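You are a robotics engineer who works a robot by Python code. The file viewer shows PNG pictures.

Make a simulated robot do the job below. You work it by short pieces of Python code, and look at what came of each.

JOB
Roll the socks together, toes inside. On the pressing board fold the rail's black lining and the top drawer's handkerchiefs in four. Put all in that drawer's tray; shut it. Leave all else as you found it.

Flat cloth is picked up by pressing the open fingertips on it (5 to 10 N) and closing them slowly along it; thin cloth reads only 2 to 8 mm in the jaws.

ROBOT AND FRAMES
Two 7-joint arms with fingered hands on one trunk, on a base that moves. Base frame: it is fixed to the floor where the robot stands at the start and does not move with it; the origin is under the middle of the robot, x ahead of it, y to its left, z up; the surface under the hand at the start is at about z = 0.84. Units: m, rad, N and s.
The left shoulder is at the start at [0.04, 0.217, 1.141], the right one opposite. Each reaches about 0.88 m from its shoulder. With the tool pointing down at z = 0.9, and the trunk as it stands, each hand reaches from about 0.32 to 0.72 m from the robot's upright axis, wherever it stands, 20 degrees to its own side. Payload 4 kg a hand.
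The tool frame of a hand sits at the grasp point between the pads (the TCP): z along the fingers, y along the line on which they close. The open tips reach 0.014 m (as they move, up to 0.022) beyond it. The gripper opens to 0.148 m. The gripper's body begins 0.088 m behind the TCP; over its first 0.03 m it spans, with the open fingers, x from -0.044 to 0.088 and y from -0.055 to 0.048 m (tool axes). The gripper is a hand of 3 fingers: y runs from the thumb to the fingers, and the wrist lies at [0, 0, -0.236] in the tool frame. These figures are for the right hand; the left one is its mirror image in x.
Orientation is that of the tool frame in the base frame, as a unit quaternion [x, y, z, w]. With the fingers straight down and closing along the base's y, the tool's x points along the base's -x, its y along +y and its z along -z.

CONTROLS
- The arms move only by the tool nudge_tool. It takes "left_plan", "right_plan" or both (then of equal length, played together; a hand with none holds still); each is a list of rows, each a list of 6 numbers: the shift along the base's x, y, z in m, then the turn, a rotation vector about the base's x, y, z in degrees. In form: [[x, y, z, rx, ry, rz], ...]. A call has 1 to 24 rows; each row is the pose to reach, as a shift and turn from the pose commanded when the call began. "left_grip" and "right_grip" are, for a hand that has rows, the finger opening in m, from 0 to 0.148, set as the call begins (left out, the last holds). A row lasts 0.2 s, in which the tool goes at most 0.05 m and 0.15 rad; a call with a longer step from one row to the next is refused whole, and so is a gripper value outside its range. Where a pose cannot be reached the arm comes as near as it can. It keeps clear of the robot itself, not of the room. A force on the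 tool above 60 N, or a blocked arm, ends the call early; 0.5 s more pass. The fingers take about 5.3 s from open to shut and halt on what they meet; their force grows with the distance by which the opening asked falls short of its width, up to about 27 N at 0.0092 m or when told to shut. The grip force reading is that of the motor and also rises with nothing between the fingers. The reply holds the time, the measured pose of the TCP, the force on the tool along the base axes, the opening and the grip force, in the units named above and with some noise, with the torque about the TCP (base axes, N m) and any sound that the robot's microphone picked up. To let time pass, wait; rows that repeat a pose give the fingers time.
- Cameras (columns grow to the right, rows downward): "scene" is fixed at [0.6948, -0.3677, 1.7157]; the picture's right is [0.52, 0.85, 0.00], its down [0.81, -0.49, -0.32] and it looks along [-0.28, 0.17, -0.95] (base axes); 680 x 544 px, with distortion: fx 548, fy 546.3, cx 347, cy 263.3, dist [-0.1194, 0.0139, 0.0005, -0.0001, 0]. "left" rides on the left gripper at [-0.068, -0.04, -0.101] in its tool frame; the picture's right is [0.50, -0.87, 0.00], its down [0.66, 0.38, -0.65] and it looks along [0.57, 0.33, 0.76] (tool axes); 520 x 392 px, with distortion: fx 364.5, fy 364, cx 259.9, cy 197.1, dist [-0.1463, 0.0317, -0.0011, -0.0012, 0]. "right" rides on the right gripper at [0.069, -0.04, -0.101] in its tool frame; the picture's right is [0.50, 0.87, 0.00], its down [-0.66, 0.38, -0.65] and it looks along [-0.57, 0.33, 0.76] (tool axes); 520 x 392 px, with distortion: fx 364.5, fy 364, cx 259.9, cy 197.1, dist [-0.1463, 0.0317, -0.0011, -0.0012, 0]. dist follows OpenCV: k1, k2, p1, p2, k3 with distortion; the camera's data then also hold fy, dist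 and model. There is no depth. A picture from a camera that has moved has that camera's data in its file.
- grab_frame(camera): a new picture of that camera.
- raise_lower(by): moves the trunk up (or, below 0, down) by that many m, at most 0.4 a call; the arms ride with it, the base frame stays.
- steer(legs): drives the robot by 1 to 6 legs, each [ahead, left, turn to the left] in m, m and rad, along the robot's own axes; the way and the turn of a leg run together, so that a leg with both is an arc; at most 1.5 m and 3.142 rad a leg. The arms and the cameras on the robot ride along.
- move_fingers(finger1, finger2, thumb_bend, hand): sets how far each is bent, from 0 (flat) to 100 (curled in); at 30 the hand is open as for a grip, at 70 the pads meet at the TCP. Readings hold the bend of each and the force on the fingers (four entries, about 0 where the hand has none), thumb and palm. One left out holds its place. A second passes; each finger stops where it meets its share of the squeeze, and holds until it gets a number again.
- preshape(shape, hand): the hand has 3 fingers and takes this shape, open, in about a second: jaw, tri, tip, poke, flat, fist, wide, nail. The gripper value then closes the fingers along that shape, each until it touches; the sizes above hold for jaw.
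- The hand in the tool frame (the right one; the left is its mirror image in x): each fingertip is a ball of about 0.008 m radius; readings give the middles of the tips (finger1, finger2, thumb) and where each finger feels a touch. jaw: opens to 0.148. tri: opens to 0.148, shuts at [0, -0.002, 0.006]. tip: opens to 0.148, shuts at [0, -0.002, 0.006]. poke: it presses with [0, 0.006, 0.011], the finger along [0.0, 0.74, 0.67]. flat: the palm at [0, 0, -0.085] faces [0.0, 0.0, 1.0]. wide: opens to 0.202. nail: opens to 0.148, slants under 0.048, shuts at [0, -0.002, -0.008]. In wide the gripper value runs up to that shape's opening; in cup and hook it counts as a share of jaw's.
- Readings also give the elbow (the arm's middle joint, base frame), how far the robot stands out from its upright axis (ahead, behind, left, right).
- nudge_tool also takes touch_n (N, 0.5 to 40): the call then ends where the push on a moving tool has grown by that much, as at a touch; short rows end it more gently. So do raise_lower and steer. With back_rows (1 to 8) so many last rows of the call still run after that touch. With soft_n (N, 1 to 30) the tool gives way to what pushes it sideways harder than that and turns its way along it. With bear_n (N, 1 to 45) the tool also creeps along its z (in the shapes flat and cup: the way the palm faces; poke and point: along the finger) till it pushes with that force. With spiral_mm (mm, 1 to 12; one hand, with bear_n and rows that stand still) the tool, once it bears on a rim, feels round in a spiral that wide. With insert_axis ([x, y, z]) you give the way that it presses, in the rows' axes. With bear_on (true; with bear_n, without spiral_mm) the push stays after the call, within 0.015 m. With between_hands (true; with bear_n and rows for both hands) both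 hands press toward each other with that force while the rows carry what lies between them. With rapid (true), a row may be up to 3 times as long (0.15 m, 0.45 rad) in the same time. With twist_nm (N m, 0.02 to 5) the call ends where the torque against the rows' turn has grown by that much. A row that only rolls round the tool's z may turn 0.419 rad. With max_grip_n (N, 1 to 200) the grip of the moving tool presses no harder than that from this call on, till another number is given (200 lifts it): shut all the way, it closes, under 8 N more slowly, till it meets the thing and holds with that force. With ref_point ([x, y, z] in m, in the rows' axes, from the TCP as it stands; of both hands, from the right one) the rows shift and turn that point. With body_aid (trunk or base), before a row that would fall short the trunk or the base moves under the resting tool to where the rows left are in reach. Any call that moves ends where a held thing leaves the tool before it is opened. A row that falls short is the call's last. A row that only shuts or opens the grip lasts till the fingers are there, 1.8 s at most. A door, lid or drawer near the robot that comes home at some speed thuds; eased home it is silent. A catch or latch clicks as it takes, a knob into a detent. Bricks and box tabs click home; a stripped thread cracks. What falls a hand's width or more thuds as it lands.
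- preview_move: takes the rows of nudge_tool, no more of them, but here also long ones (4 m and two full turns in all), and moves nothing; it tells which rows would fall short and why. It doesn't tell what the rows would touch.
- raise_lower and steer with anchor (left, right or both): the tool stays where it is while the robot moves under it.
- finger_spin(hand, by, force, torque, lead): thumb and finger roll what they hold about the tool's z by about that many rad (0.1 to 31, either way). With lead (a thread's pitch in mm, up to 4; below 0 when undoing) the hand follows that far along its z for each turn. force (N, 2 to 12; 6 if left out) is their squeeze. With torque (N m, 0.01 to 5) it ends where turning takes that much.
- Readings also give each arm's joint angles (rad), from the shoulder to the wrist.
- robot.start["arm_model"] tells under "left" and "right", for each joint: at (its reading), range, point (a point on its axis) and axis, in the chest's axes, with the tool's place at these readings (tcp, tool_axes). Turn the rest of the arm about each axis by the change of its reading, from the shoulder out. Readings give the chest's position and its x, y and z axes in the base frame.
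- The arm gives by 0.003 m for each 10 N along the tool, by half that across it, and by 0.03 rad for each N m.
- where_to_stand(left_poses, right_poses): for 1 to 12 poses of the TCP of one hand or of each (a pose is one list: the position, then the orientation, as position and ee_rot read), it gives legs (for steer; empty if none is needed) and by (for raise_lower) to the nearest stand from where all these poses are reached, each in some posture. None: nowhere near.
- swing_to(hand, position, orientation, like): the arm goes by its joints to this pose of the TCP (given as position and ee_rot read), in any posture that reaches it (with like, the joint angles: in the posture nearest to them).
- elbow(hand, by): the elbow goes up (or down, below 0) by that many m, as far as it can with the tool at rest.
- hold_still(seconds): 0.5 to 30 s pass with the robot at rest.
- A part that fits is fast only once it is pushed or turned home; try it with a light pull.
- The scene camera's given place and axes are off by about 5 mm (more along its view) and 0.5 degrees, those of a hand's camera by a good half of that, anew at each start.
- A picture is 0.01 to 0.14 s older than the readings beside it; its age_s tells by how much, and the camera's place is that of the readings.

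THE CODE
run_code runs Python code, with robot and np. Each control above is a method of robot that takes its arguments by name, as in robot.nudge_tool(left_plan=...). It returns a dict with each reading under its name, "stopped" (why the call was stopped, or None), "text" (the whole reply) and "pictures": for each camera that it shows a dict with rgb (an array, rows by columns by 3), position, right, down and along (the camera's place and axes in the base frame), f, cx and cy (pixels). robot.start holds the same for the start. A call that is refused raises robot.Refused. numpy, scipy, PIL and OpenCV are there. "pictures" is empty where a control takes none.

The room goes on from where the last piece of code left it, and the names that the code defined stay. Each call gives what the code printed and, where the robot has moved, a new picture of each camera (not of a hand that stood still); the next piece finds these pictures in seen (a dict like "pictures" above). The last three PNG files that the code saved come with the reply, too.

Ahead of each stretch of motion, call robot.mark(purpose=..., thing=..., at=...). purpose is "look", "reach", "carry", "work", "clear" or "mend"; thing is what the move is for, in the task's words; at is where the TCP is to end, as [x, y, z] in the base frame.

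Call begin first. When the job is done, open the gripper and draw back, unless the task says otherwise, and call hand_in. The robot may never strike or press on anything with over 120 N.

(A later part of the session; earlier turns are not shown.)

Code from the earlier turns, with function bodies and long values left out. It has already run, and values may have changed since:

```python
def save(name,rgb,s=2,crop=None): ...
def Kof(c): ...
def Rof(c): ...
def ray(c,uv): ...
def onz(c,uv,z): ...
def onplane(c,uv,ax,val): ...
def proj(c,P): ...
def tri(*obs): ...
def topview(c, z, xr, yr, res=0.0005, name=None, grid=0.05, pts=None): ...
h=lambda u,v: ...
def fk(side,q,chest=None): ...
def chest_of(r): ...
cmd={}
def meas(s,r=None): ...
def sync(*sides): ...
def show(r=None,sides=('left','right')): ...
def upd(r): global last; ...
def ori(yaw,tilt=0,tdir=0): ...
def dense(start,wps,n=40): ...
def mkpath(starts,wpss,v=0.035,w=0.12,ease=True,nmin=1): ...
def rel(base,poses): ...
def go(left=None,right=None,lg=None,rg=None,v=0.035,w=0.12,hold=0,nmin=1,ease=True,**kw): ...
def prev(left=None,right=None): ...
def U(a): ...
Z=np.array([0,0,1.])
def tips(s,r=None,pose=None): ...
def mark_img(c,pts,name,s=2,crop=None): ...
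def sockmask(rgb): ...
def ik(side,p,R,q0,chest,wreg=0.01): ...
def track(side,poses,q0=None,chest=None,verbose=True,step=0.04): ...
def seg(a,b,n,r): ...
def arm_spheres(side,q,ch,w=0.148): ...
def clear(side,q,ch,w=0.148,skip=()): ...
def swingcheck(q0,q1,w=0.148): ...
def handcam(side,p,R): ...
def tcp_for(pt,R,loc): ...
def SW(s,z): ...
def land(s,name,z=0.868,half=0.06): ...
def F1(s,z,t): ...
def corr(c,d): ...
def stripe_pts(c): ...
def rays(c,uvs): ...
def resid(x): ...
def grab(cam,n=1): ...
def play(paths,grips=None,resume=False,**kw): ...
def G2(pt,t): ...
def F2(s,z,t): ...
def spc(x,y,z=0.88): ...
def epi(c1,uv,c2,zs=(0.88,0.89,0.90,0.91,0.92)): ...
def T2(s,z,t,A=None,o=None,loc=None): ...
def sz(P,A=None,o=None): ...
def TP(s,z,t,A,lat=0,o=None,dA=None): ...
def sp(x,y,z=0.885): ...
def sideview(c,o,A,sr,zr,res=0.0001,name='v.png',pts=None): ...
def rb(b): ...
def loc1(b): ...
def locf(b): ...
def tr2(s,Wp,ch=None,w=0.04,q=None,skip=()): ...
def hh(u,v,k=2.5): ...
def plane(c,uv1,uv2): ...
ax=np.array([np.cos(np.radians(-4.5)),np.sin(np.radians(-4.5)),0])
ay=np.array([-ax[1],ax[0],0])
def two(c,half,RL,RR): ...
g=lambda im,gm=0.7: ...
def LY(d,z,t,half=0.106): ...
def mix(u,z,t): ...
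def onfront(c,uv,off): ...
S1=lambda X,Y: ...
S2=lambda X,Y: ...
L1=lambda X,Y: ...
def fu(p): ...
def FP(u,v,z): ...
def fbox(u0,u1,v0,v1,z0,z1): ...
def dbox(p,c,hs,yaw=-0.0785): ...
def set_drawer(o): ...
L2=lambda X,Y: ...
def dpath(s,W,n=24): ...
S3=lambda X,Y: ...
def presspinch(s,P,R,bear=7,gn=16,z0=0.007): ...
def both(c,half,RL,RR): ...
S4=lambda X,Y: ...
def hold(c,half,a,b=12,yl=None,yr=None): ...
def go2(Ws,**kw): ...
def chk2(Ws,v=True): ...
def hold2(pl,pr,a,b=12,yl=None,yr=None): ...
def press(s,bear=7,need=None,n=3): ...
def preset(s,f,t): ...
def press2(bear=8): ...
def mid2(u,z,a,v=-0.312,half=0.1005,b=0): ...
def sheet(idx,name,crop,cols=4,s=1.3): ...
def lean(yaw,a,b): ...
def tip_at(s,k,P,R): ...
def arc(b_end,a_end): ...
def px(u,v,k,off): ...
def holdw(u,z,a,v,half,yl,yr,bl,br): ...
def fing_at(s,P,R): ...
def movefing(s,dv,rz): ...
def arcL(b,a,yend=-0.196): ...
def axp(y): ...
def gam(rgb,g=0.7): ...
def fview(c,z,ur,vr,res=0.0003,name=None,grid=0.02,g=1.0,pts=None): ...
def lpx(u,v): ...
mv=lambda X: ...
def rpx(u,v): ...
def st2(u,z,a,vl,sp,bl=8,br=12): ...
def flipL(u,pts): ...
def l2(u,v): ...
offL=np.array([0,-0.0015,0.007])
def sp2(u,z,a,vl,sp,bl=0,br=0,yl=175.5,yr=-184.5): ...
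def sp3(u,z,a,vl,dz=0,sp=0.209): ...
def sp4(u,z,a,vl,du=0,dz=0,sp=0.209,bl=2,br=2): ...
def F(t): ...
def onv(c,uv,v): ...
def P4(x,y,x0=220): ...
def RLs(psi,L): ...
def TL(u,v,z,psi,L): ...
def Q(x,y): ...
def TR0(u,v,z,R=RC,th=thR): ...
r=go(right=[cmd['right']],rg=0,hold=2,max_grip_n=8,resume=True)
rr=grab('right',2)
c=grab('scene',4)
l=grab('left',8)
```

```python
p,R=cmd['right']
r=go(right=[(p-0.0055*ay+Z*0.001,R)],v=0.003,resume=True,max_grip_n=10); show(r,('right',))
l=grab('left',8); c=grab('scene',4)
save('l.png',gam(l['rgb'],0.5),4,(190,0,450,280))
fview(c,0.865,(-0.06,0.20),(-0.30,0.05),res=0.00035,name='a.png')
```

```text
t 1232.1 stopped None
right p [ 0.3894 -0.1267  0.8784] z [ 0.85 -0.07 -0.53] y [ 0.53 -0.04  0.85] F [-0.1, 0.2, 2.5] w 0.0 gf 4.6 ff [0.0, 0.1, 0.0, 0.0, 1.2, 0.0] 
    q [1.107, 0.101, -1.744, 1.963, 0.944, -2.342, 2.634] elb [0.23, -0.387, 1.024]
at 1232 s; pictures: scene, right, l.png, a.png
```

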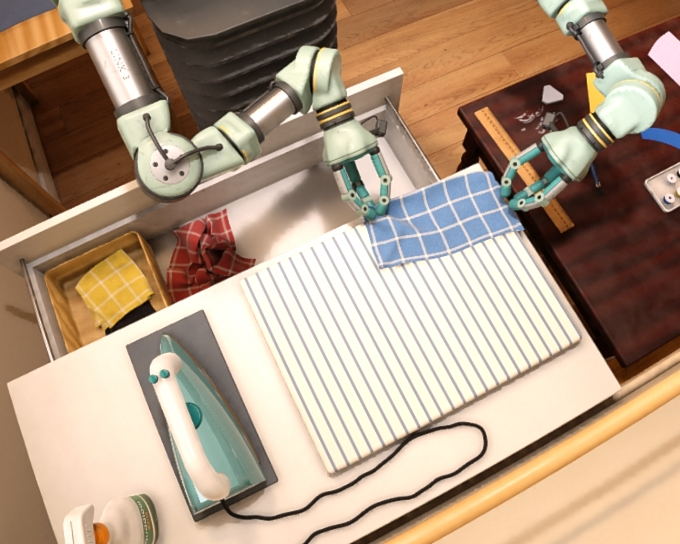

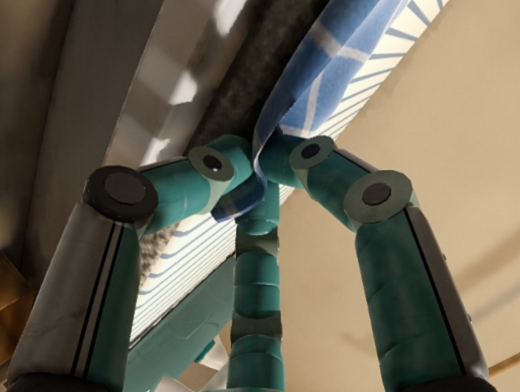

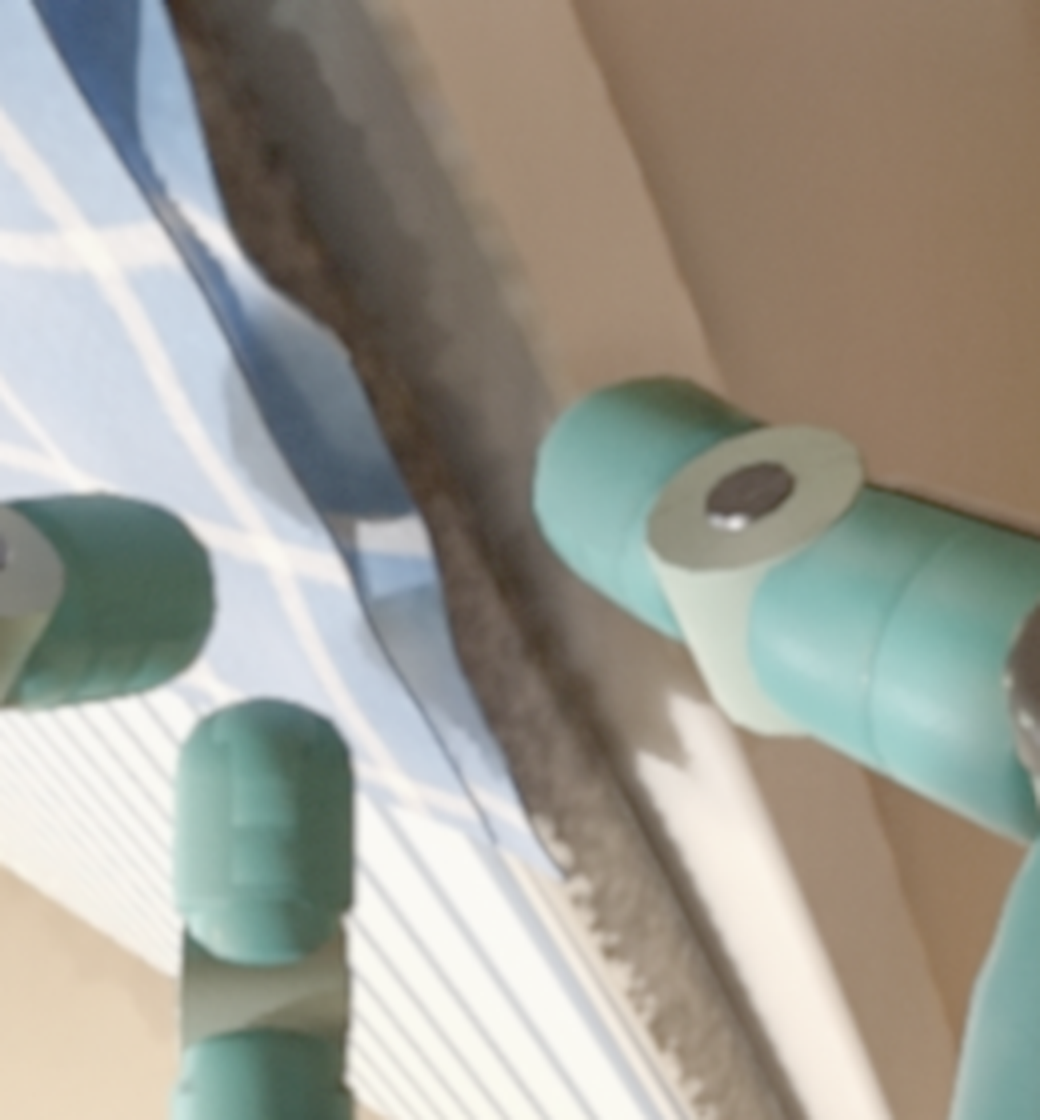

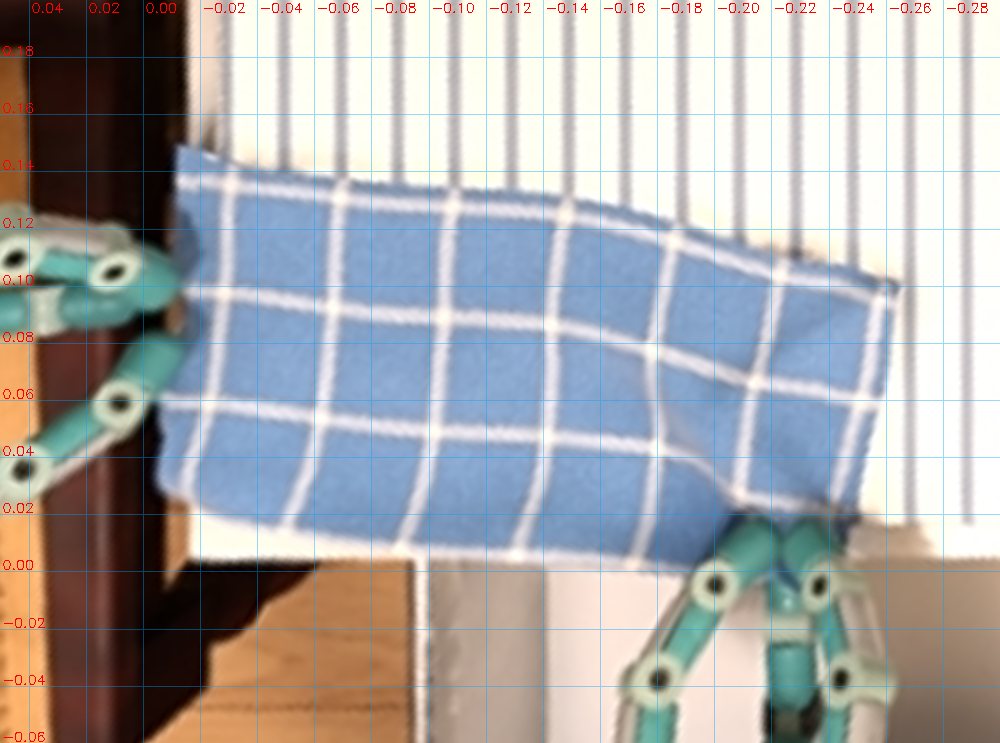

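```python
for n,q in [('low0',(200,130)),('low1',(240,250)),('mid',(350,355)),('mid2',(395,450)),('low2',(430,535)),('lowm',(462,680)),('lowc',(563,878)),('up1',(180,240)),('up2',(352,575)),('upc',(497,845))]:
    print(n,[onv(l,Q(*q),v).round(4).tolist() for v in (0.0,-0.004,-0.008,-0.012,-0.016)])
fview(c,0.862,(0.0,0.18),(-0.08,0.03),res=0.00018,name='a.png',grid=0.01,g=0.7)
```

```text
low0 [[0.0512, 0.0, 0.8615], [0.0524, -0.004, 0.8591], [0.0535, -0.008, 0.8566], [0.0547, -0.012, 0.8542], [0.0559, -0.016, 0.8518]]
low1 [[0.0603, 0.0, 0.8638], [0.0619, -0.004, 0.8615], [0.0635, -0.008, 0.8592], [0.065, -0.012, 0.8568], [0.0666, -0.016, 0.8545]]
mid [[0.0736, 0.0, 0.8598], [0.0757, -0.004, 0.8573], [0.0779, -0.008, 0.8548], [0.08, -0.012, 0.8523], [0.0821, -0.016, 0.8498]]
mid2 [[0.0833, 0.0, 0.8606], [0.0858, -0.004, 0.8581], [0.0883, -0.008, 0.8556], [0.0908, -0.012, 0.8531], [0.0933, -0.016, 0.8507]]
low2 [[0.0922, 0.0, 0.8617], [0.0951, -0.004, 0.8593], [0.098, -0.008, 0.8569], [0.1008, -0.012, 0.8544], [0.1037, -0.016, 0.852]]
lowm [[0.1064, 0.0, 0.8665], [0.1099, -0.004, 0.8642], [0.1133, -0.008, 0.862], [0.1168, -0.012, 0.8598], [0.1203, -0.016, 0.8575]]
lowc [[0.1357, 0.0, 0.868], [0.1403, -0.004, 0.8658], [0.145, -0.008, 0.8636], [0.1496, -0.012, 0.8614], [0.1543, -0.016, 0.8593]]
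up1 [[0.0565, -0.0, 0.8679], [0.0579, -0.004, 0.8657], [0.0593, -0.008, 0.8635], [0.0607, -0.012, 0.8614], [0.0621, -0.016, 0.8592]]
up2 [[0.089, 0.0, 0.8706], [0.0917, -0.004, 0.8685], [0.0945, -0.008, 0.8664], [0.0972, -0.012, 0.8644], [0.0999, -0.016, 0.8623]]
upc [[0.1245, -0.0, 0.8726], [0.1287, -0.004, 0.8706], [0.1329, -0.008, 0.8686], [0.1371, -0.012, 0.8666], [0.1413, -0.016, 0.8646]]
at 1232 s; pictures: a.png
```

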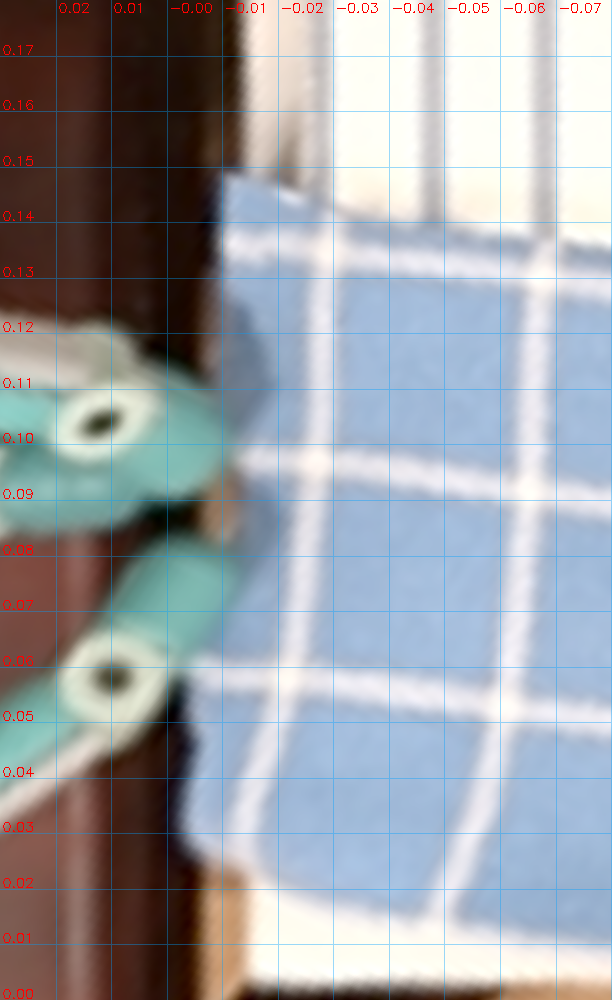

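```python
WL=[TL(0.072,0.013,0.851,268,47),TL(0.0635,0.006,0.8495,268,46),TL(0.063,-0.012,0.8492,268,44),TL(0.064,-0.0125,0.858,268,41),TL(0.065,-0.014,0.865,268,36)]
robot.mark(purpose='reach',thing='blue handkerchief',at=WL[-1][0].tolist())
r=go(left=WL,v=0.009,w=0.1,resume=True); show(r,('left',))
print([fu(t).round(4).tolist() for t in tips('left')])
l=grab('left',8); c=grab('scene',4)
save('l.png',gam(l['rgb'],0.5),4,(190,0,450,280))
fview(c,0.865,(-0.06,0.20),(-0.30,0.05),res=0.00035,name='a.png')
```

```text
t 1234.4 stopped None
left p [0.4638 0.0567 0.8912] z [-0.02 -0.59 -0.81] y [-0.03 -0.81  0.59] F [0.8, -0.2, 0.0] w 0.0295 gf 0.1 ff [0.0, 0.1, 0.0, 0.0, 0.0, 0.0] 
    q [1.107, 0.815, -1.098, 1.328, -1.81, 1.59, 1.513] elb [0.208, 0.305, 1.084]
[[0.0542, -0.0485, 0.8909], [0.0771, -0.0469, 0.8912], [0.0648, -0.0128, 0.8649]]
at 1234 s; pictures: scene, left, l.png, a.png
```

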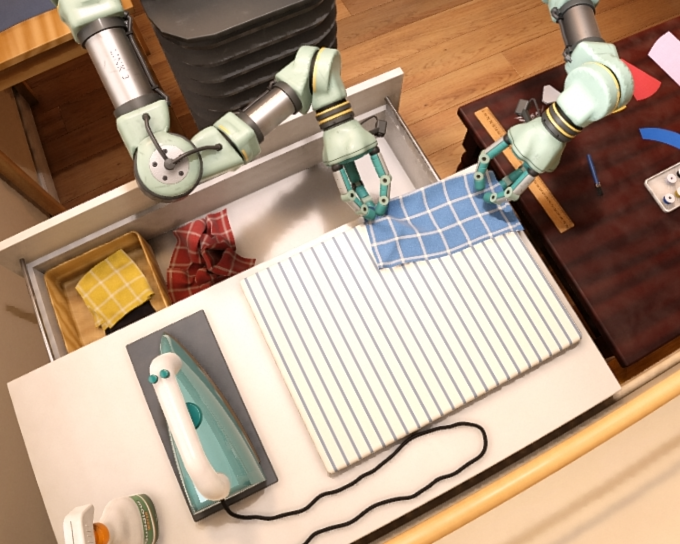

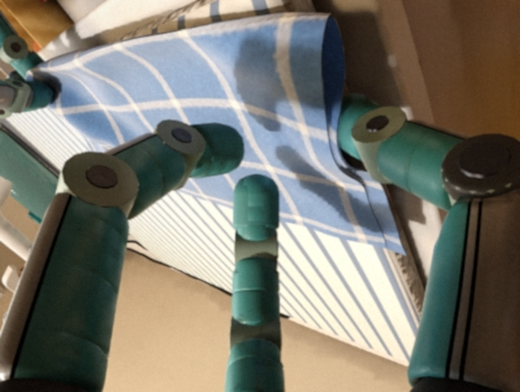

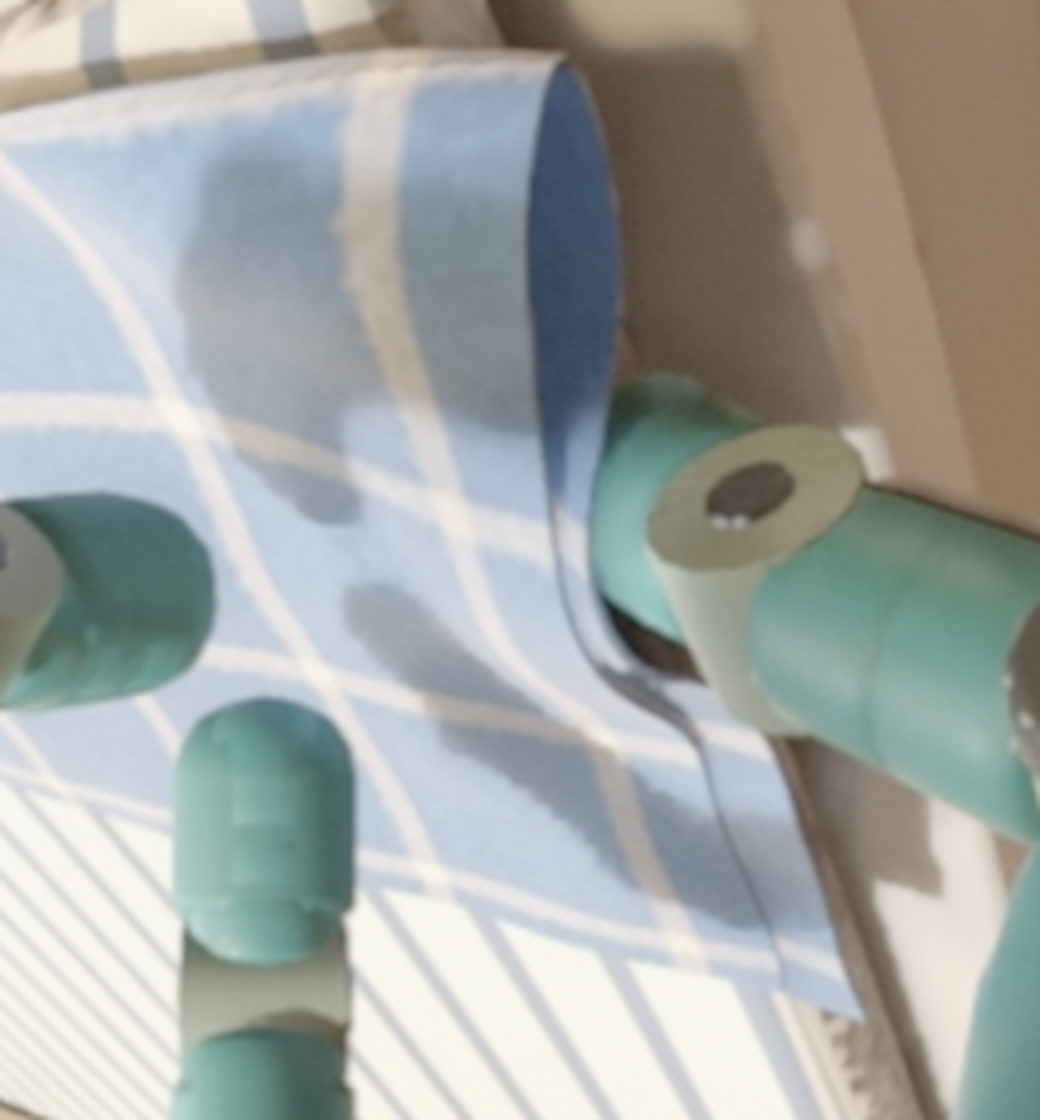

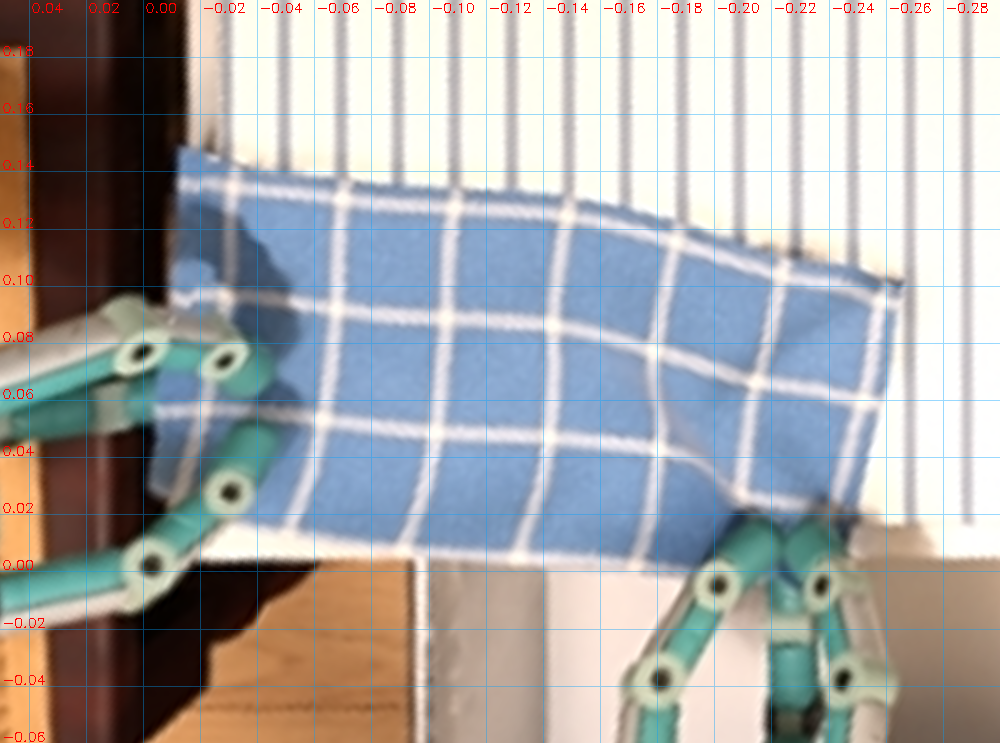

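```python
p,R=cmd['left']
pe=p+0.018*ay-Z*0.005
rows=[(p+(pe-p)*k,R) for k in (0.1,0.3,0.52,0.75,0.92,1,1,1,1)]
r=play({'left':rows},{'left':0},resume=True,max_grip_n=14); show(r,('left',))
print([fu(t).round(4).tolist() for t in tips('left')],r['left_bend'])
l=grab('left',8); c=grab('scene',4)
save('l.png',gam(l['rgb'],0.5),4,(150,0,410,280))
fview(c,0.865,(-0.06,0.20),(-0.30,0.05),res=0.00035,name='a.png')
```

```text
t 1236.7 stopped None
left p [0.4651 0.0741 0.8856] z [-0.02 -0.59 -0.81] y [-0.03 -0.81  0.59] F [0.6, -1.0, 0.6] w 0.0 gf 13.8 ff [0.0, 0.1, 0.0, 0.0, 0.0, 0.0] 
    q [1.103, 0.831, -1.101, 1.29, -1.796, 1.6, 1.454] elb [0.205, 0.309, 1.085]
[[0.06, -0.0268, 0.8806], [0.0704, -0.0267, 0.88], [0.0647, -0.0147, 0.8723]] [70.0, 70.0, 68.0]
at 1237 s; pictures: scene, left, l.png, a.png
```

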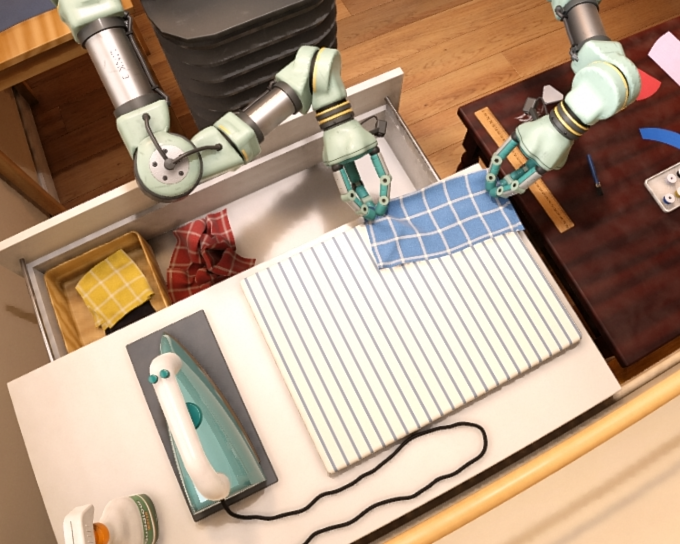

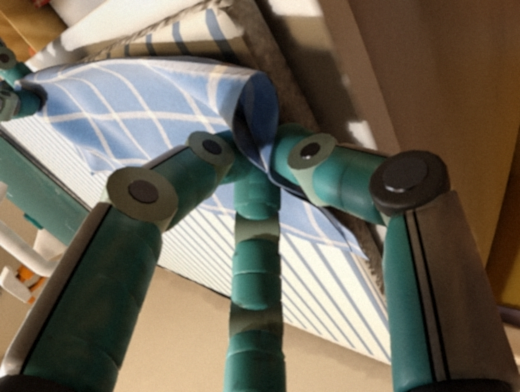

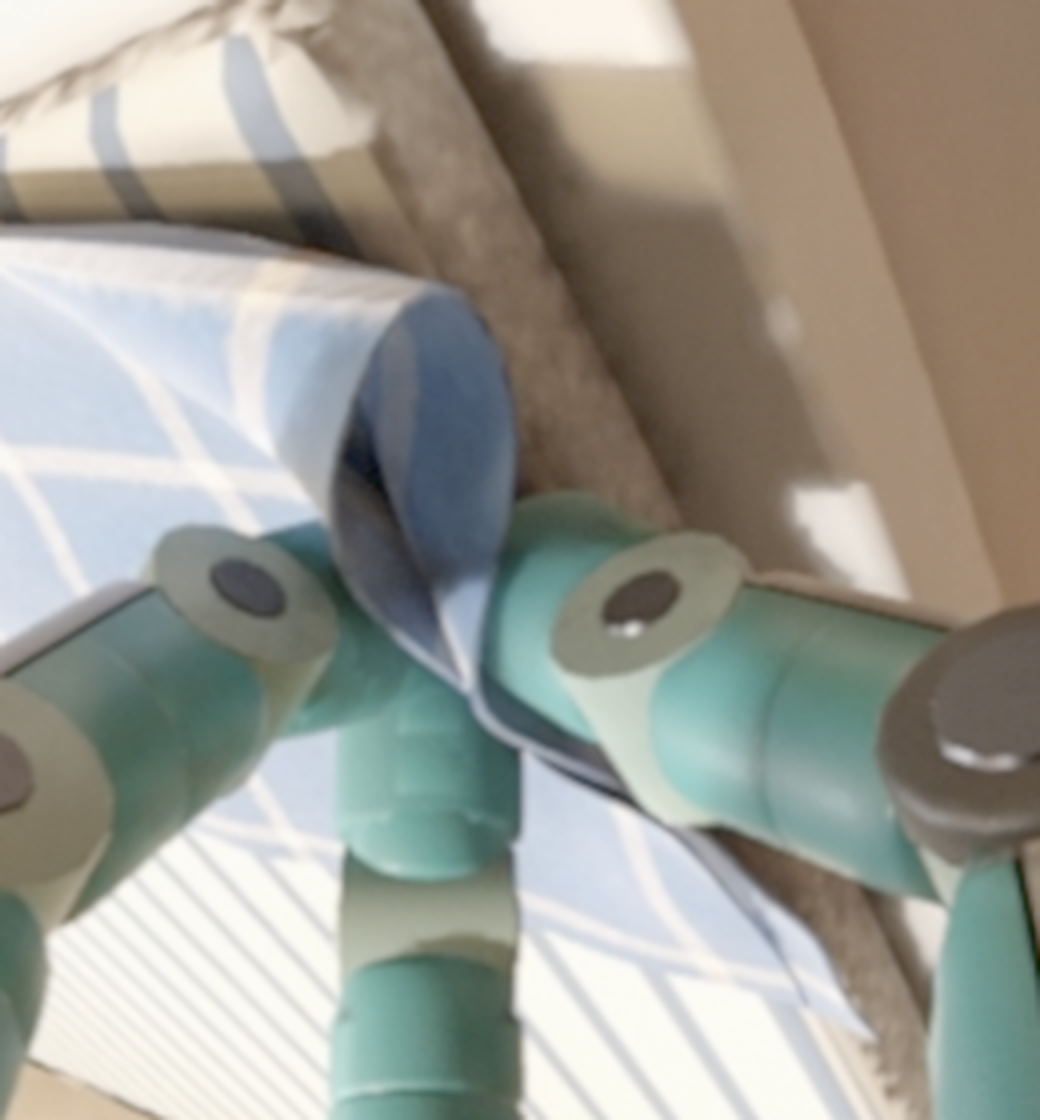

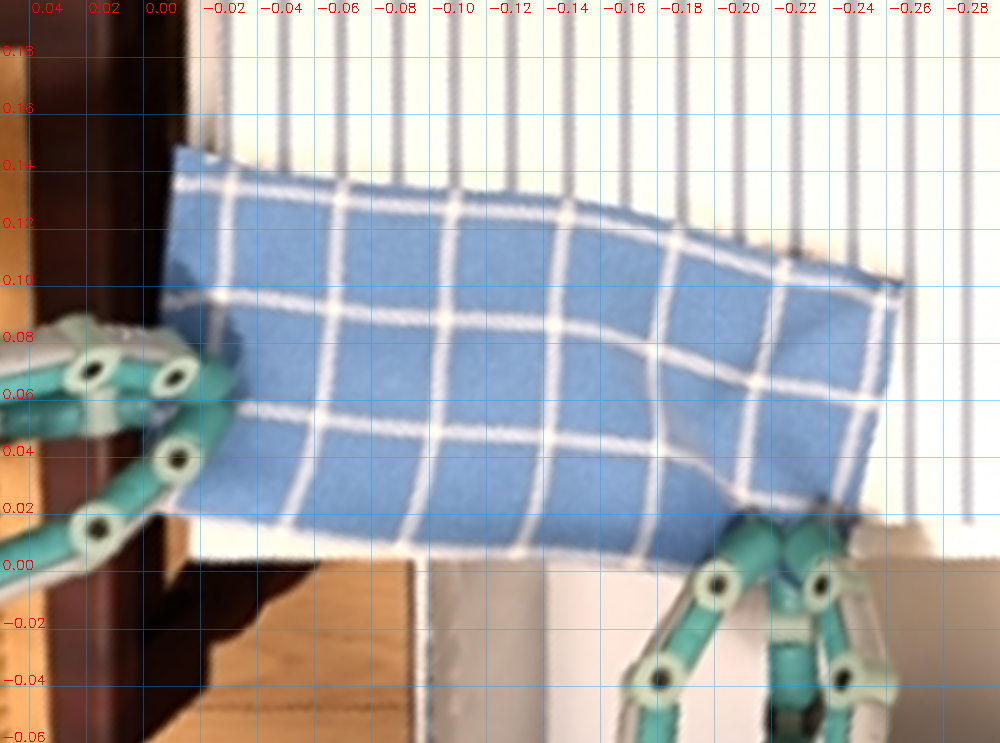

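```python
pl,Rl=cmd['left']; pr,Rr=cmd['right']
robot.mark(purpose='work',thing='blue handkerchief',at=(pl-0.021*ax).tolist())
r=go(left=[(pl-0.021*ax+0.001*ay+Z*0.001,Rl)],right=[(pr-0.003*ay+0.001*ax,Rr)],v=0.007,resume=True)
c=grab('scene',4)
fview(c,0.865,(-0.06,0.20),(-0.30,0.05),res=0.00035,name='b.png')
robot.mark(purpose='clear',thing='blue handkerchief',at=FP(-0.04,-0.46,0.95).tolist())
r=go(right=[cmd['right']],rg=0.04,hold=2,resume=True)
print([fu(t).round(4).tolist() for t in tips('right')],r['right_bend'])
r=go(right=[TR0(-0.012,-0.231,0.8495),TR0(-0.03,-0.232,0.846),TR0(-0.048,-0.24,0.855)],v=0.015,resume=True)
c=grab('scene',4)
fview(c,0.865,(-0.06,0.20),(-0.30,0.05),res=0.00035,name='a.png')
show(r)
```

```text
[[0.0183, -0.2042, 0.8865], [0.0178, -0.2531, 0.8874], [-0.0049, -0.2291, 0.8516]] [59.0, 59.0, 59.0]
t 1242.7 stopped None
left p [0.4441 0.076  0.8877] z [-0.02 -0.59 -0.81] y [-0.03 -0.81  0.59] F [0.5, 0.3, 0.8] w 0.0 gf 13.9 ff [0.0, 0.0, 0.1, 0.0, 0.1, 0.0] 
    q [1.068, 0.887, -1.084, 1.405, -1.791, 1.574, 1.518] elb [0.189, 0.325, 1.0839]
right p [ 0.3458 -0.1366  0.8817] z [ 0.84 -0.06 -0.53] y [ 0.53 -0.04  0.85] F [1.9, -0.7, 3.4] w 0.0403 gf 0.1 ff [0.0, 0.1, 0.0, 0.0, 0.0, 0.0] 
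    q [0.82, 0.127, -1.522, 2.107, 0.836, -2.566, 2.48] elb [0.173, -0.392, 0.944]
at 1243 s; pictures: scene, right, left, b.png, a.png
```

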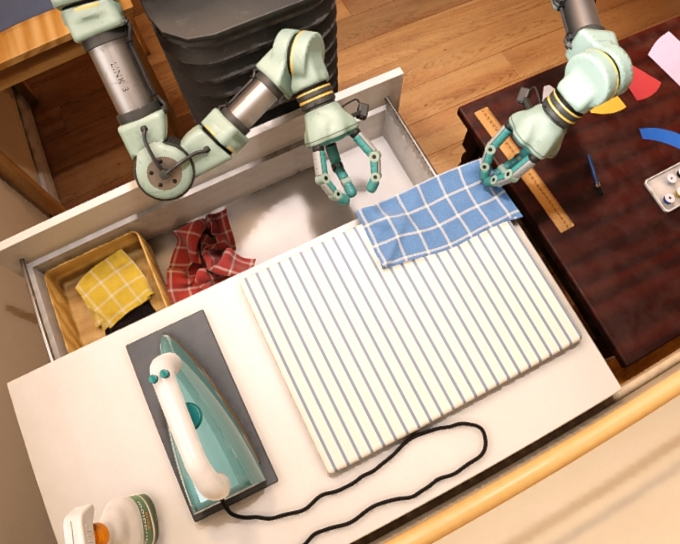

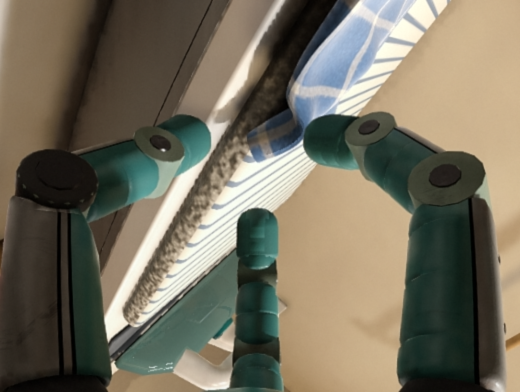

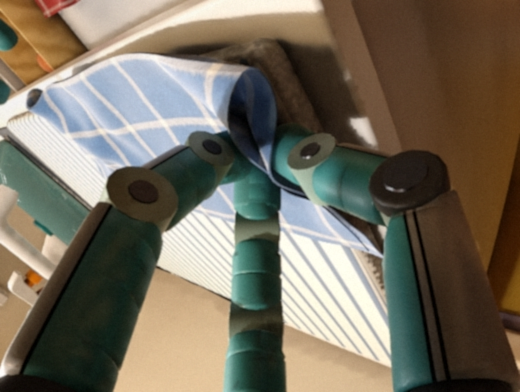

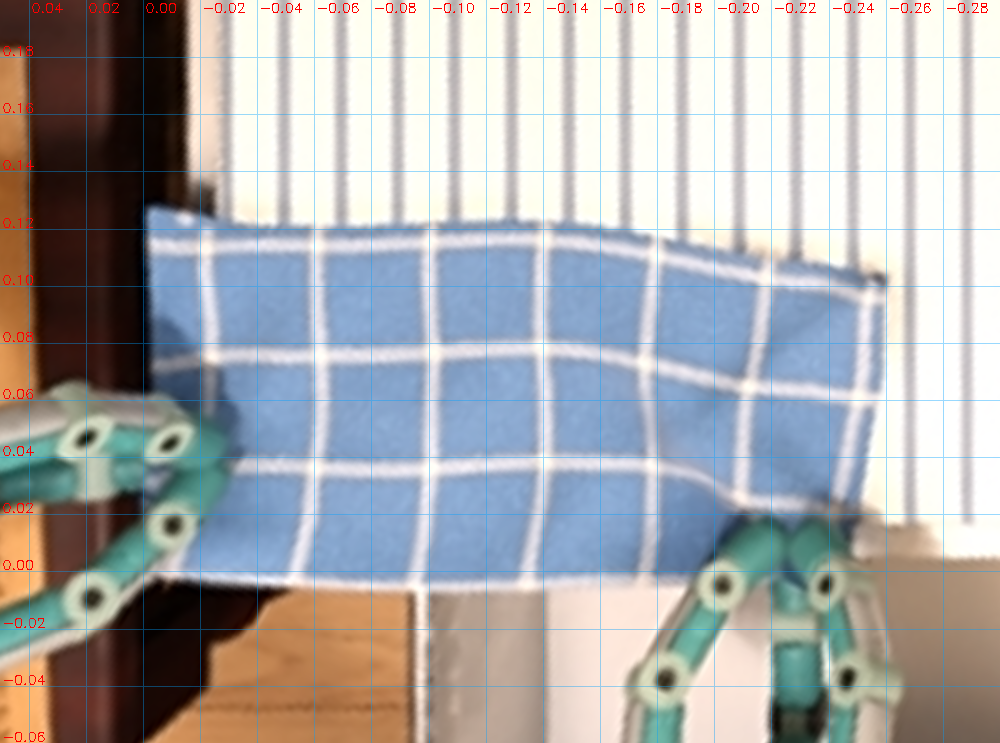

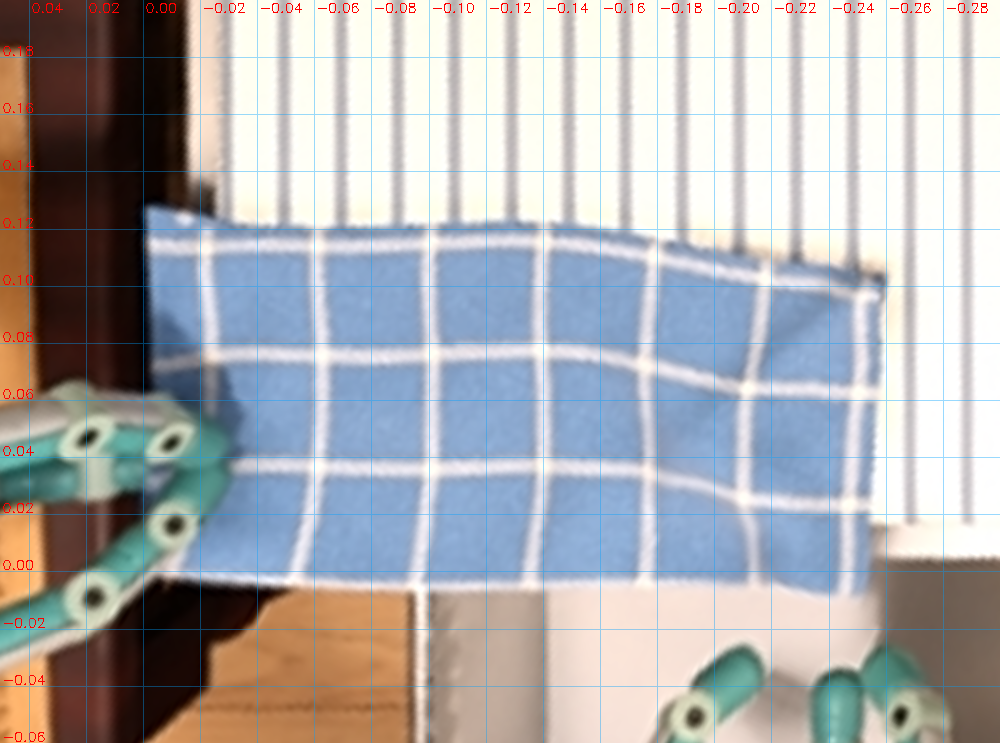

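```python
print(fu(cmd['left'][0]-offL))
WL=flipL(0.042,[(-0.038,.910,2,29),(-0.062,.938,5,20),(-0.10,.954,8,8)])
WR=[(FP(-0.06,-0.29,0.915),lean(-364.5,48,-3)),(FP(-0.055,-0.38,0.945),lean(-364.5,36,-7)),(FP(-0.04,-0.46,0.95),lean(-364.5,27,-10))]
tr2('left',WL,w=0,skip=('board',)); tr2('right',WR,w=0.04,skip=('board',))
robot.mark(purpose='work',thing='blue handkerchief',at=FP(0.036,-0.24,0.888).tolist())
if 'every row' in prev(left=WL,right=WR)['text']:
    r=go(left=WL,right=WR,v=0.03,w=0.1,resume=True); show(r)
    l=grab('left',2); c=grab('scene',4)
    save('l.png',gam(l['rgb'],0.7),2)
    fview(c,0.865,(-0.06,0.20),(-0.30,0.05),res=0.00035,name='a.png')
```

```text
[ 0.0442 -0.0205  0.8873]
[0.44 0.06 0.92] err 0.000 0.0 q [ 1.17  0.86 -1.14  1.51 -1.92  1.63  1.65] elb [0.21 0.32 1.1 ] wr [0.44 0.17 1.12]
       [('top', 0.058), ('dleft', 0.143), ('side', 0.184)]
[0.44 0.03 0.94] err 0.000 0.0 q [ 1.29  0.81 -1.21  1.65 -2.1   1.71  1.84] elb [0.22 0.31 1.13] wr [0.43 0.12 1.17]
       [('top', 0.087), ('dleft', 0.171), ('side', 0.229)]
[ 0.44 -0.    0.96] err 0.000 0.0 q [ 1.42  0.68 -1.34  1.74 -2.3   1.86  2.01] elb [0.26 0.26 1.15] wr [0.41 0.03 1.19]
       [('top', 0.104), ('dleft', 0.192), ('side', 0.273)]
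[ 0.32 -0.18  0.92] err 0.000 0.0 q [ 0.65  0.18 -1.14  2.35  1.19 -2.84  2.4 ] elb [ 0.13 -0.41  0.91] wr [ 0.14 -0.18  1.07]
       [('panel', 0.023), ('top', 0.08), ('dfront', 0.104)]
[ 0.32 -0.27  0.94] err 0.000 0.0 q [ 0.82  0.49 -0.93  2.46  1.69 -2.67  2.41] elb [ 0.15 -0.52  0.98] wr [ 0.18 -0.29  1.13]
       [('panel', 0.097), ('top', 0.102), ('iron', 0.167)]
[ 0.33 -0.36  0.95] err 0.000 0.0 q [ 0.71  0.64 -0.55  2.35  1.85 -2.48  2.01] elb [ 0.11 -0.58  0.98] wr [ 0.22 -0.39  1.16]
       [('panel', 0.09), ('iron', 0.099), ('top', 0.1)]
every row is in reach
left fingertips at the last pose, as now bent (base frame): [[0.431, -0.006, 0.946], [0.441, -0.006, 0.947], [0.438, 0.009, 0.946]]
right fingertips at the last pose, as now bent (base frame): [[0.342, -0.333, 0.954], [0.341, -0.38, 0.946], [0.304, -0.351, 0.931]]
t 1246.4 stopped None
left p [ 0.4351 -0.0032  0.9546] z [ 0.12 -0.15 -0.98] y [-0.09 -0.99  0.14] F [-0.3, -0.1, 0.5] w 0.0 gf 13.5 ff [0.0, 0.1, 0.0, 0.0, 0.1, 0.1] 
    q [1.414, 0.702, -1.344, 1.756, -2.297, 1.845, 2.018] elb [0.253, 0.267, 1.152]
right p [ 0.3265 -0.3555  0.9488] z [ 0.46  0.13 -0.88] y [ 0.88 -0.11  0.45] F [0.9, -0.7, 2.4] w 0.0403 gf 0.0 ff [0.1, 0.0, 0.0, 0.0, 0.0, 0.0] 
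    q [0.955, 0.829, -0.916, 2.37, 1.669, -2.07, 1.958] elb [0.112, -0.625, 1.054]
at 1246 s; pictures: scene, right, left, l.png, a.png
```

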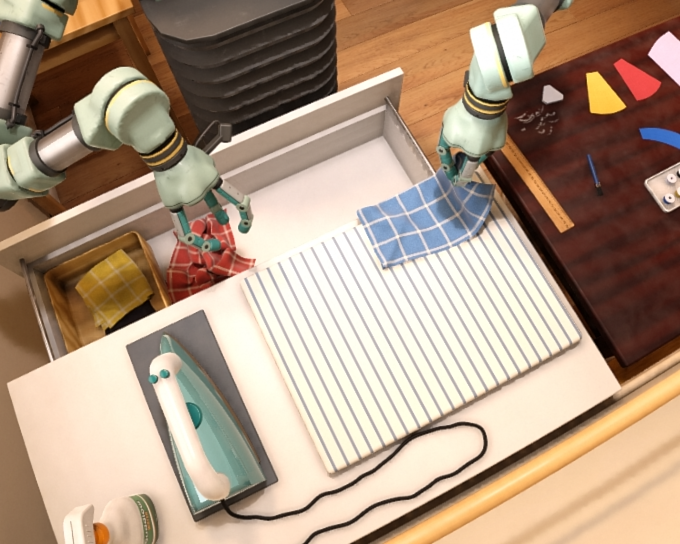

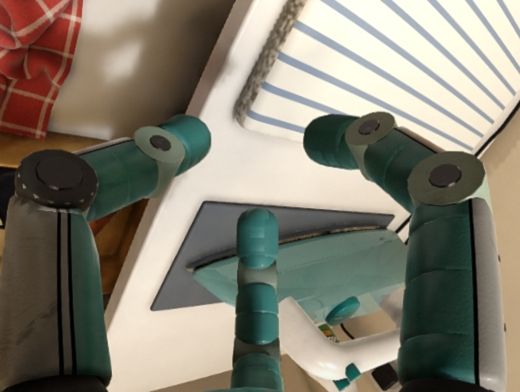

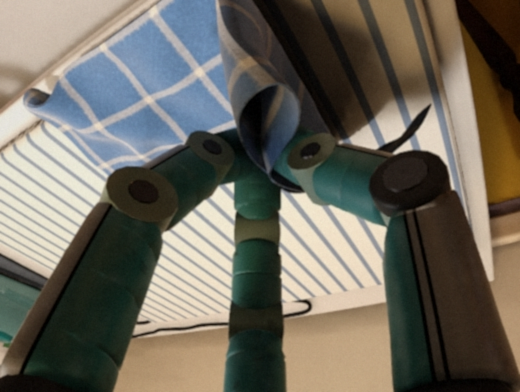

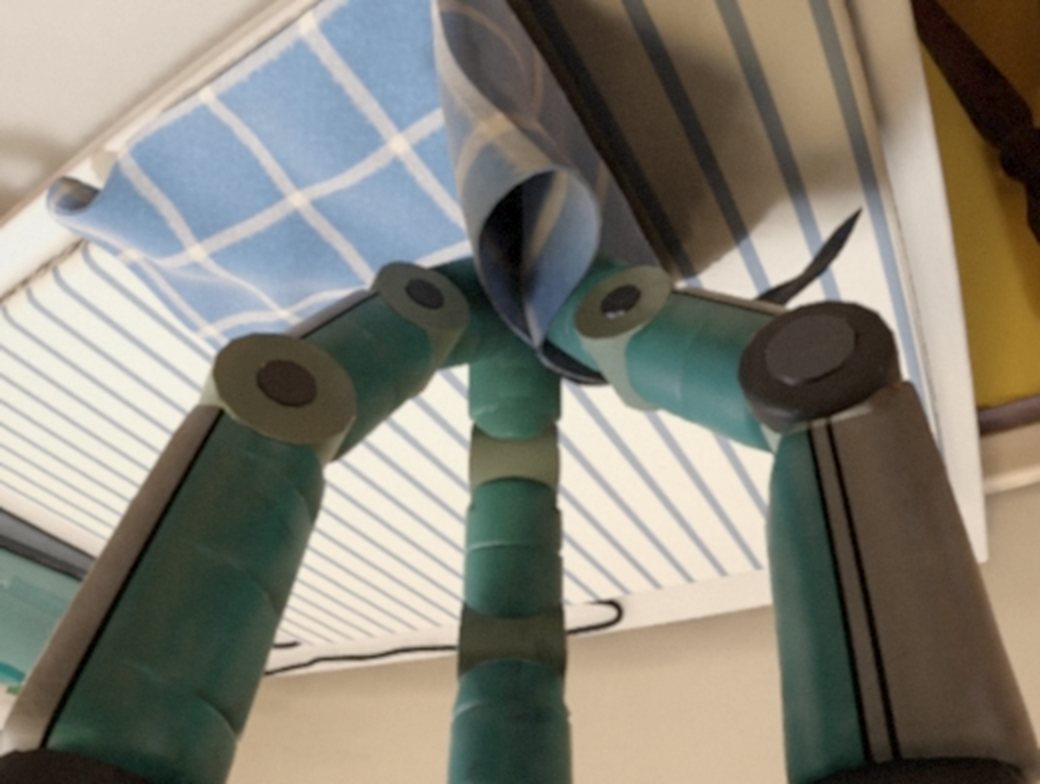

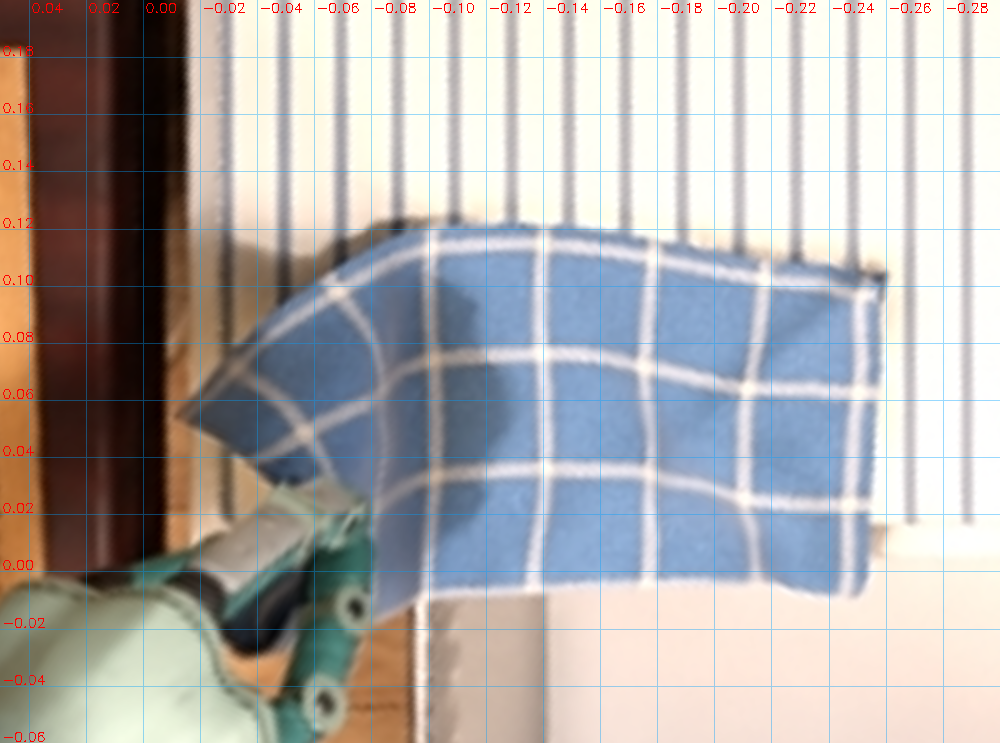

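```python
def FL(u,v,z,psi,a,b): return (FP(u,v,z)+offL,lean(psi,a,b))
WL=[FL(0.042,-0.145,0.953,252,8,-6),FL(0.042,-0.187,0.933,243,7,-18)]
q=tr2('left',WL,w=0,skip=('board',))
if 'every row' in prev(left=WL)['text']:
    r=go(left=WL,v=0.025,w=0.1,resume=True); show(r,('left',))
    l=grab('left',2); c=grab('scene',4)
    save('l.png',gam(l['rgb'],0.7),2)
    fview(c,0.865,(-0.06,0.20),(-0.30,0.05),res=0.00035,name='a.png')
```

```text
[ 0.43 -0.05  0.96] err 0.000 0.0 q [ 1.57  0.46 -1.57  1.68 -2.39  1.98  1.89] elb [0.29 0.19 1.19] wr [ 0.4  -0.07  1.19]
       [('top', 0.103), ('dleft', 0.205), ('panel', 0.301)]
[ 0.43 -0.09  0.94] err 0.000 0.0 q [ 1.62  0.22 -1.75  1.51 -2.41  2.07  1.76] elb [0.31 0.1  1.2 ] wr [ 0.4  -0.16  1.16]
       [('top', 0.083), ('dleft', 0.209), ('panel', 0.289)]
every row is in reach
left fingertips at the last pose, as now bent (base frame): [[0.424, -0.087, 0.925], [0.433, -0.091, 0.925], [0.435, -0.077, 0.931]]
t 1248.6 stopped None
left p [ 0.4286 -0.0904  0.9337] z [ 0.14  0.3  -0.94] y [-0.43 -0.84 -0.33] F [0.1, 0.6, 1.4] w 0.0 gf 13.9 ff [0.1, 0.1, 0.1, 0.0, 0.1, 0.0] 
    q [1.616, 0.23, -1.747, 1.532, -2.426, 2.073, 1.777] elb [0.307, 0.103, 1.203]
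at 1249 s; pictures: scene, left, l.png, a.png
```

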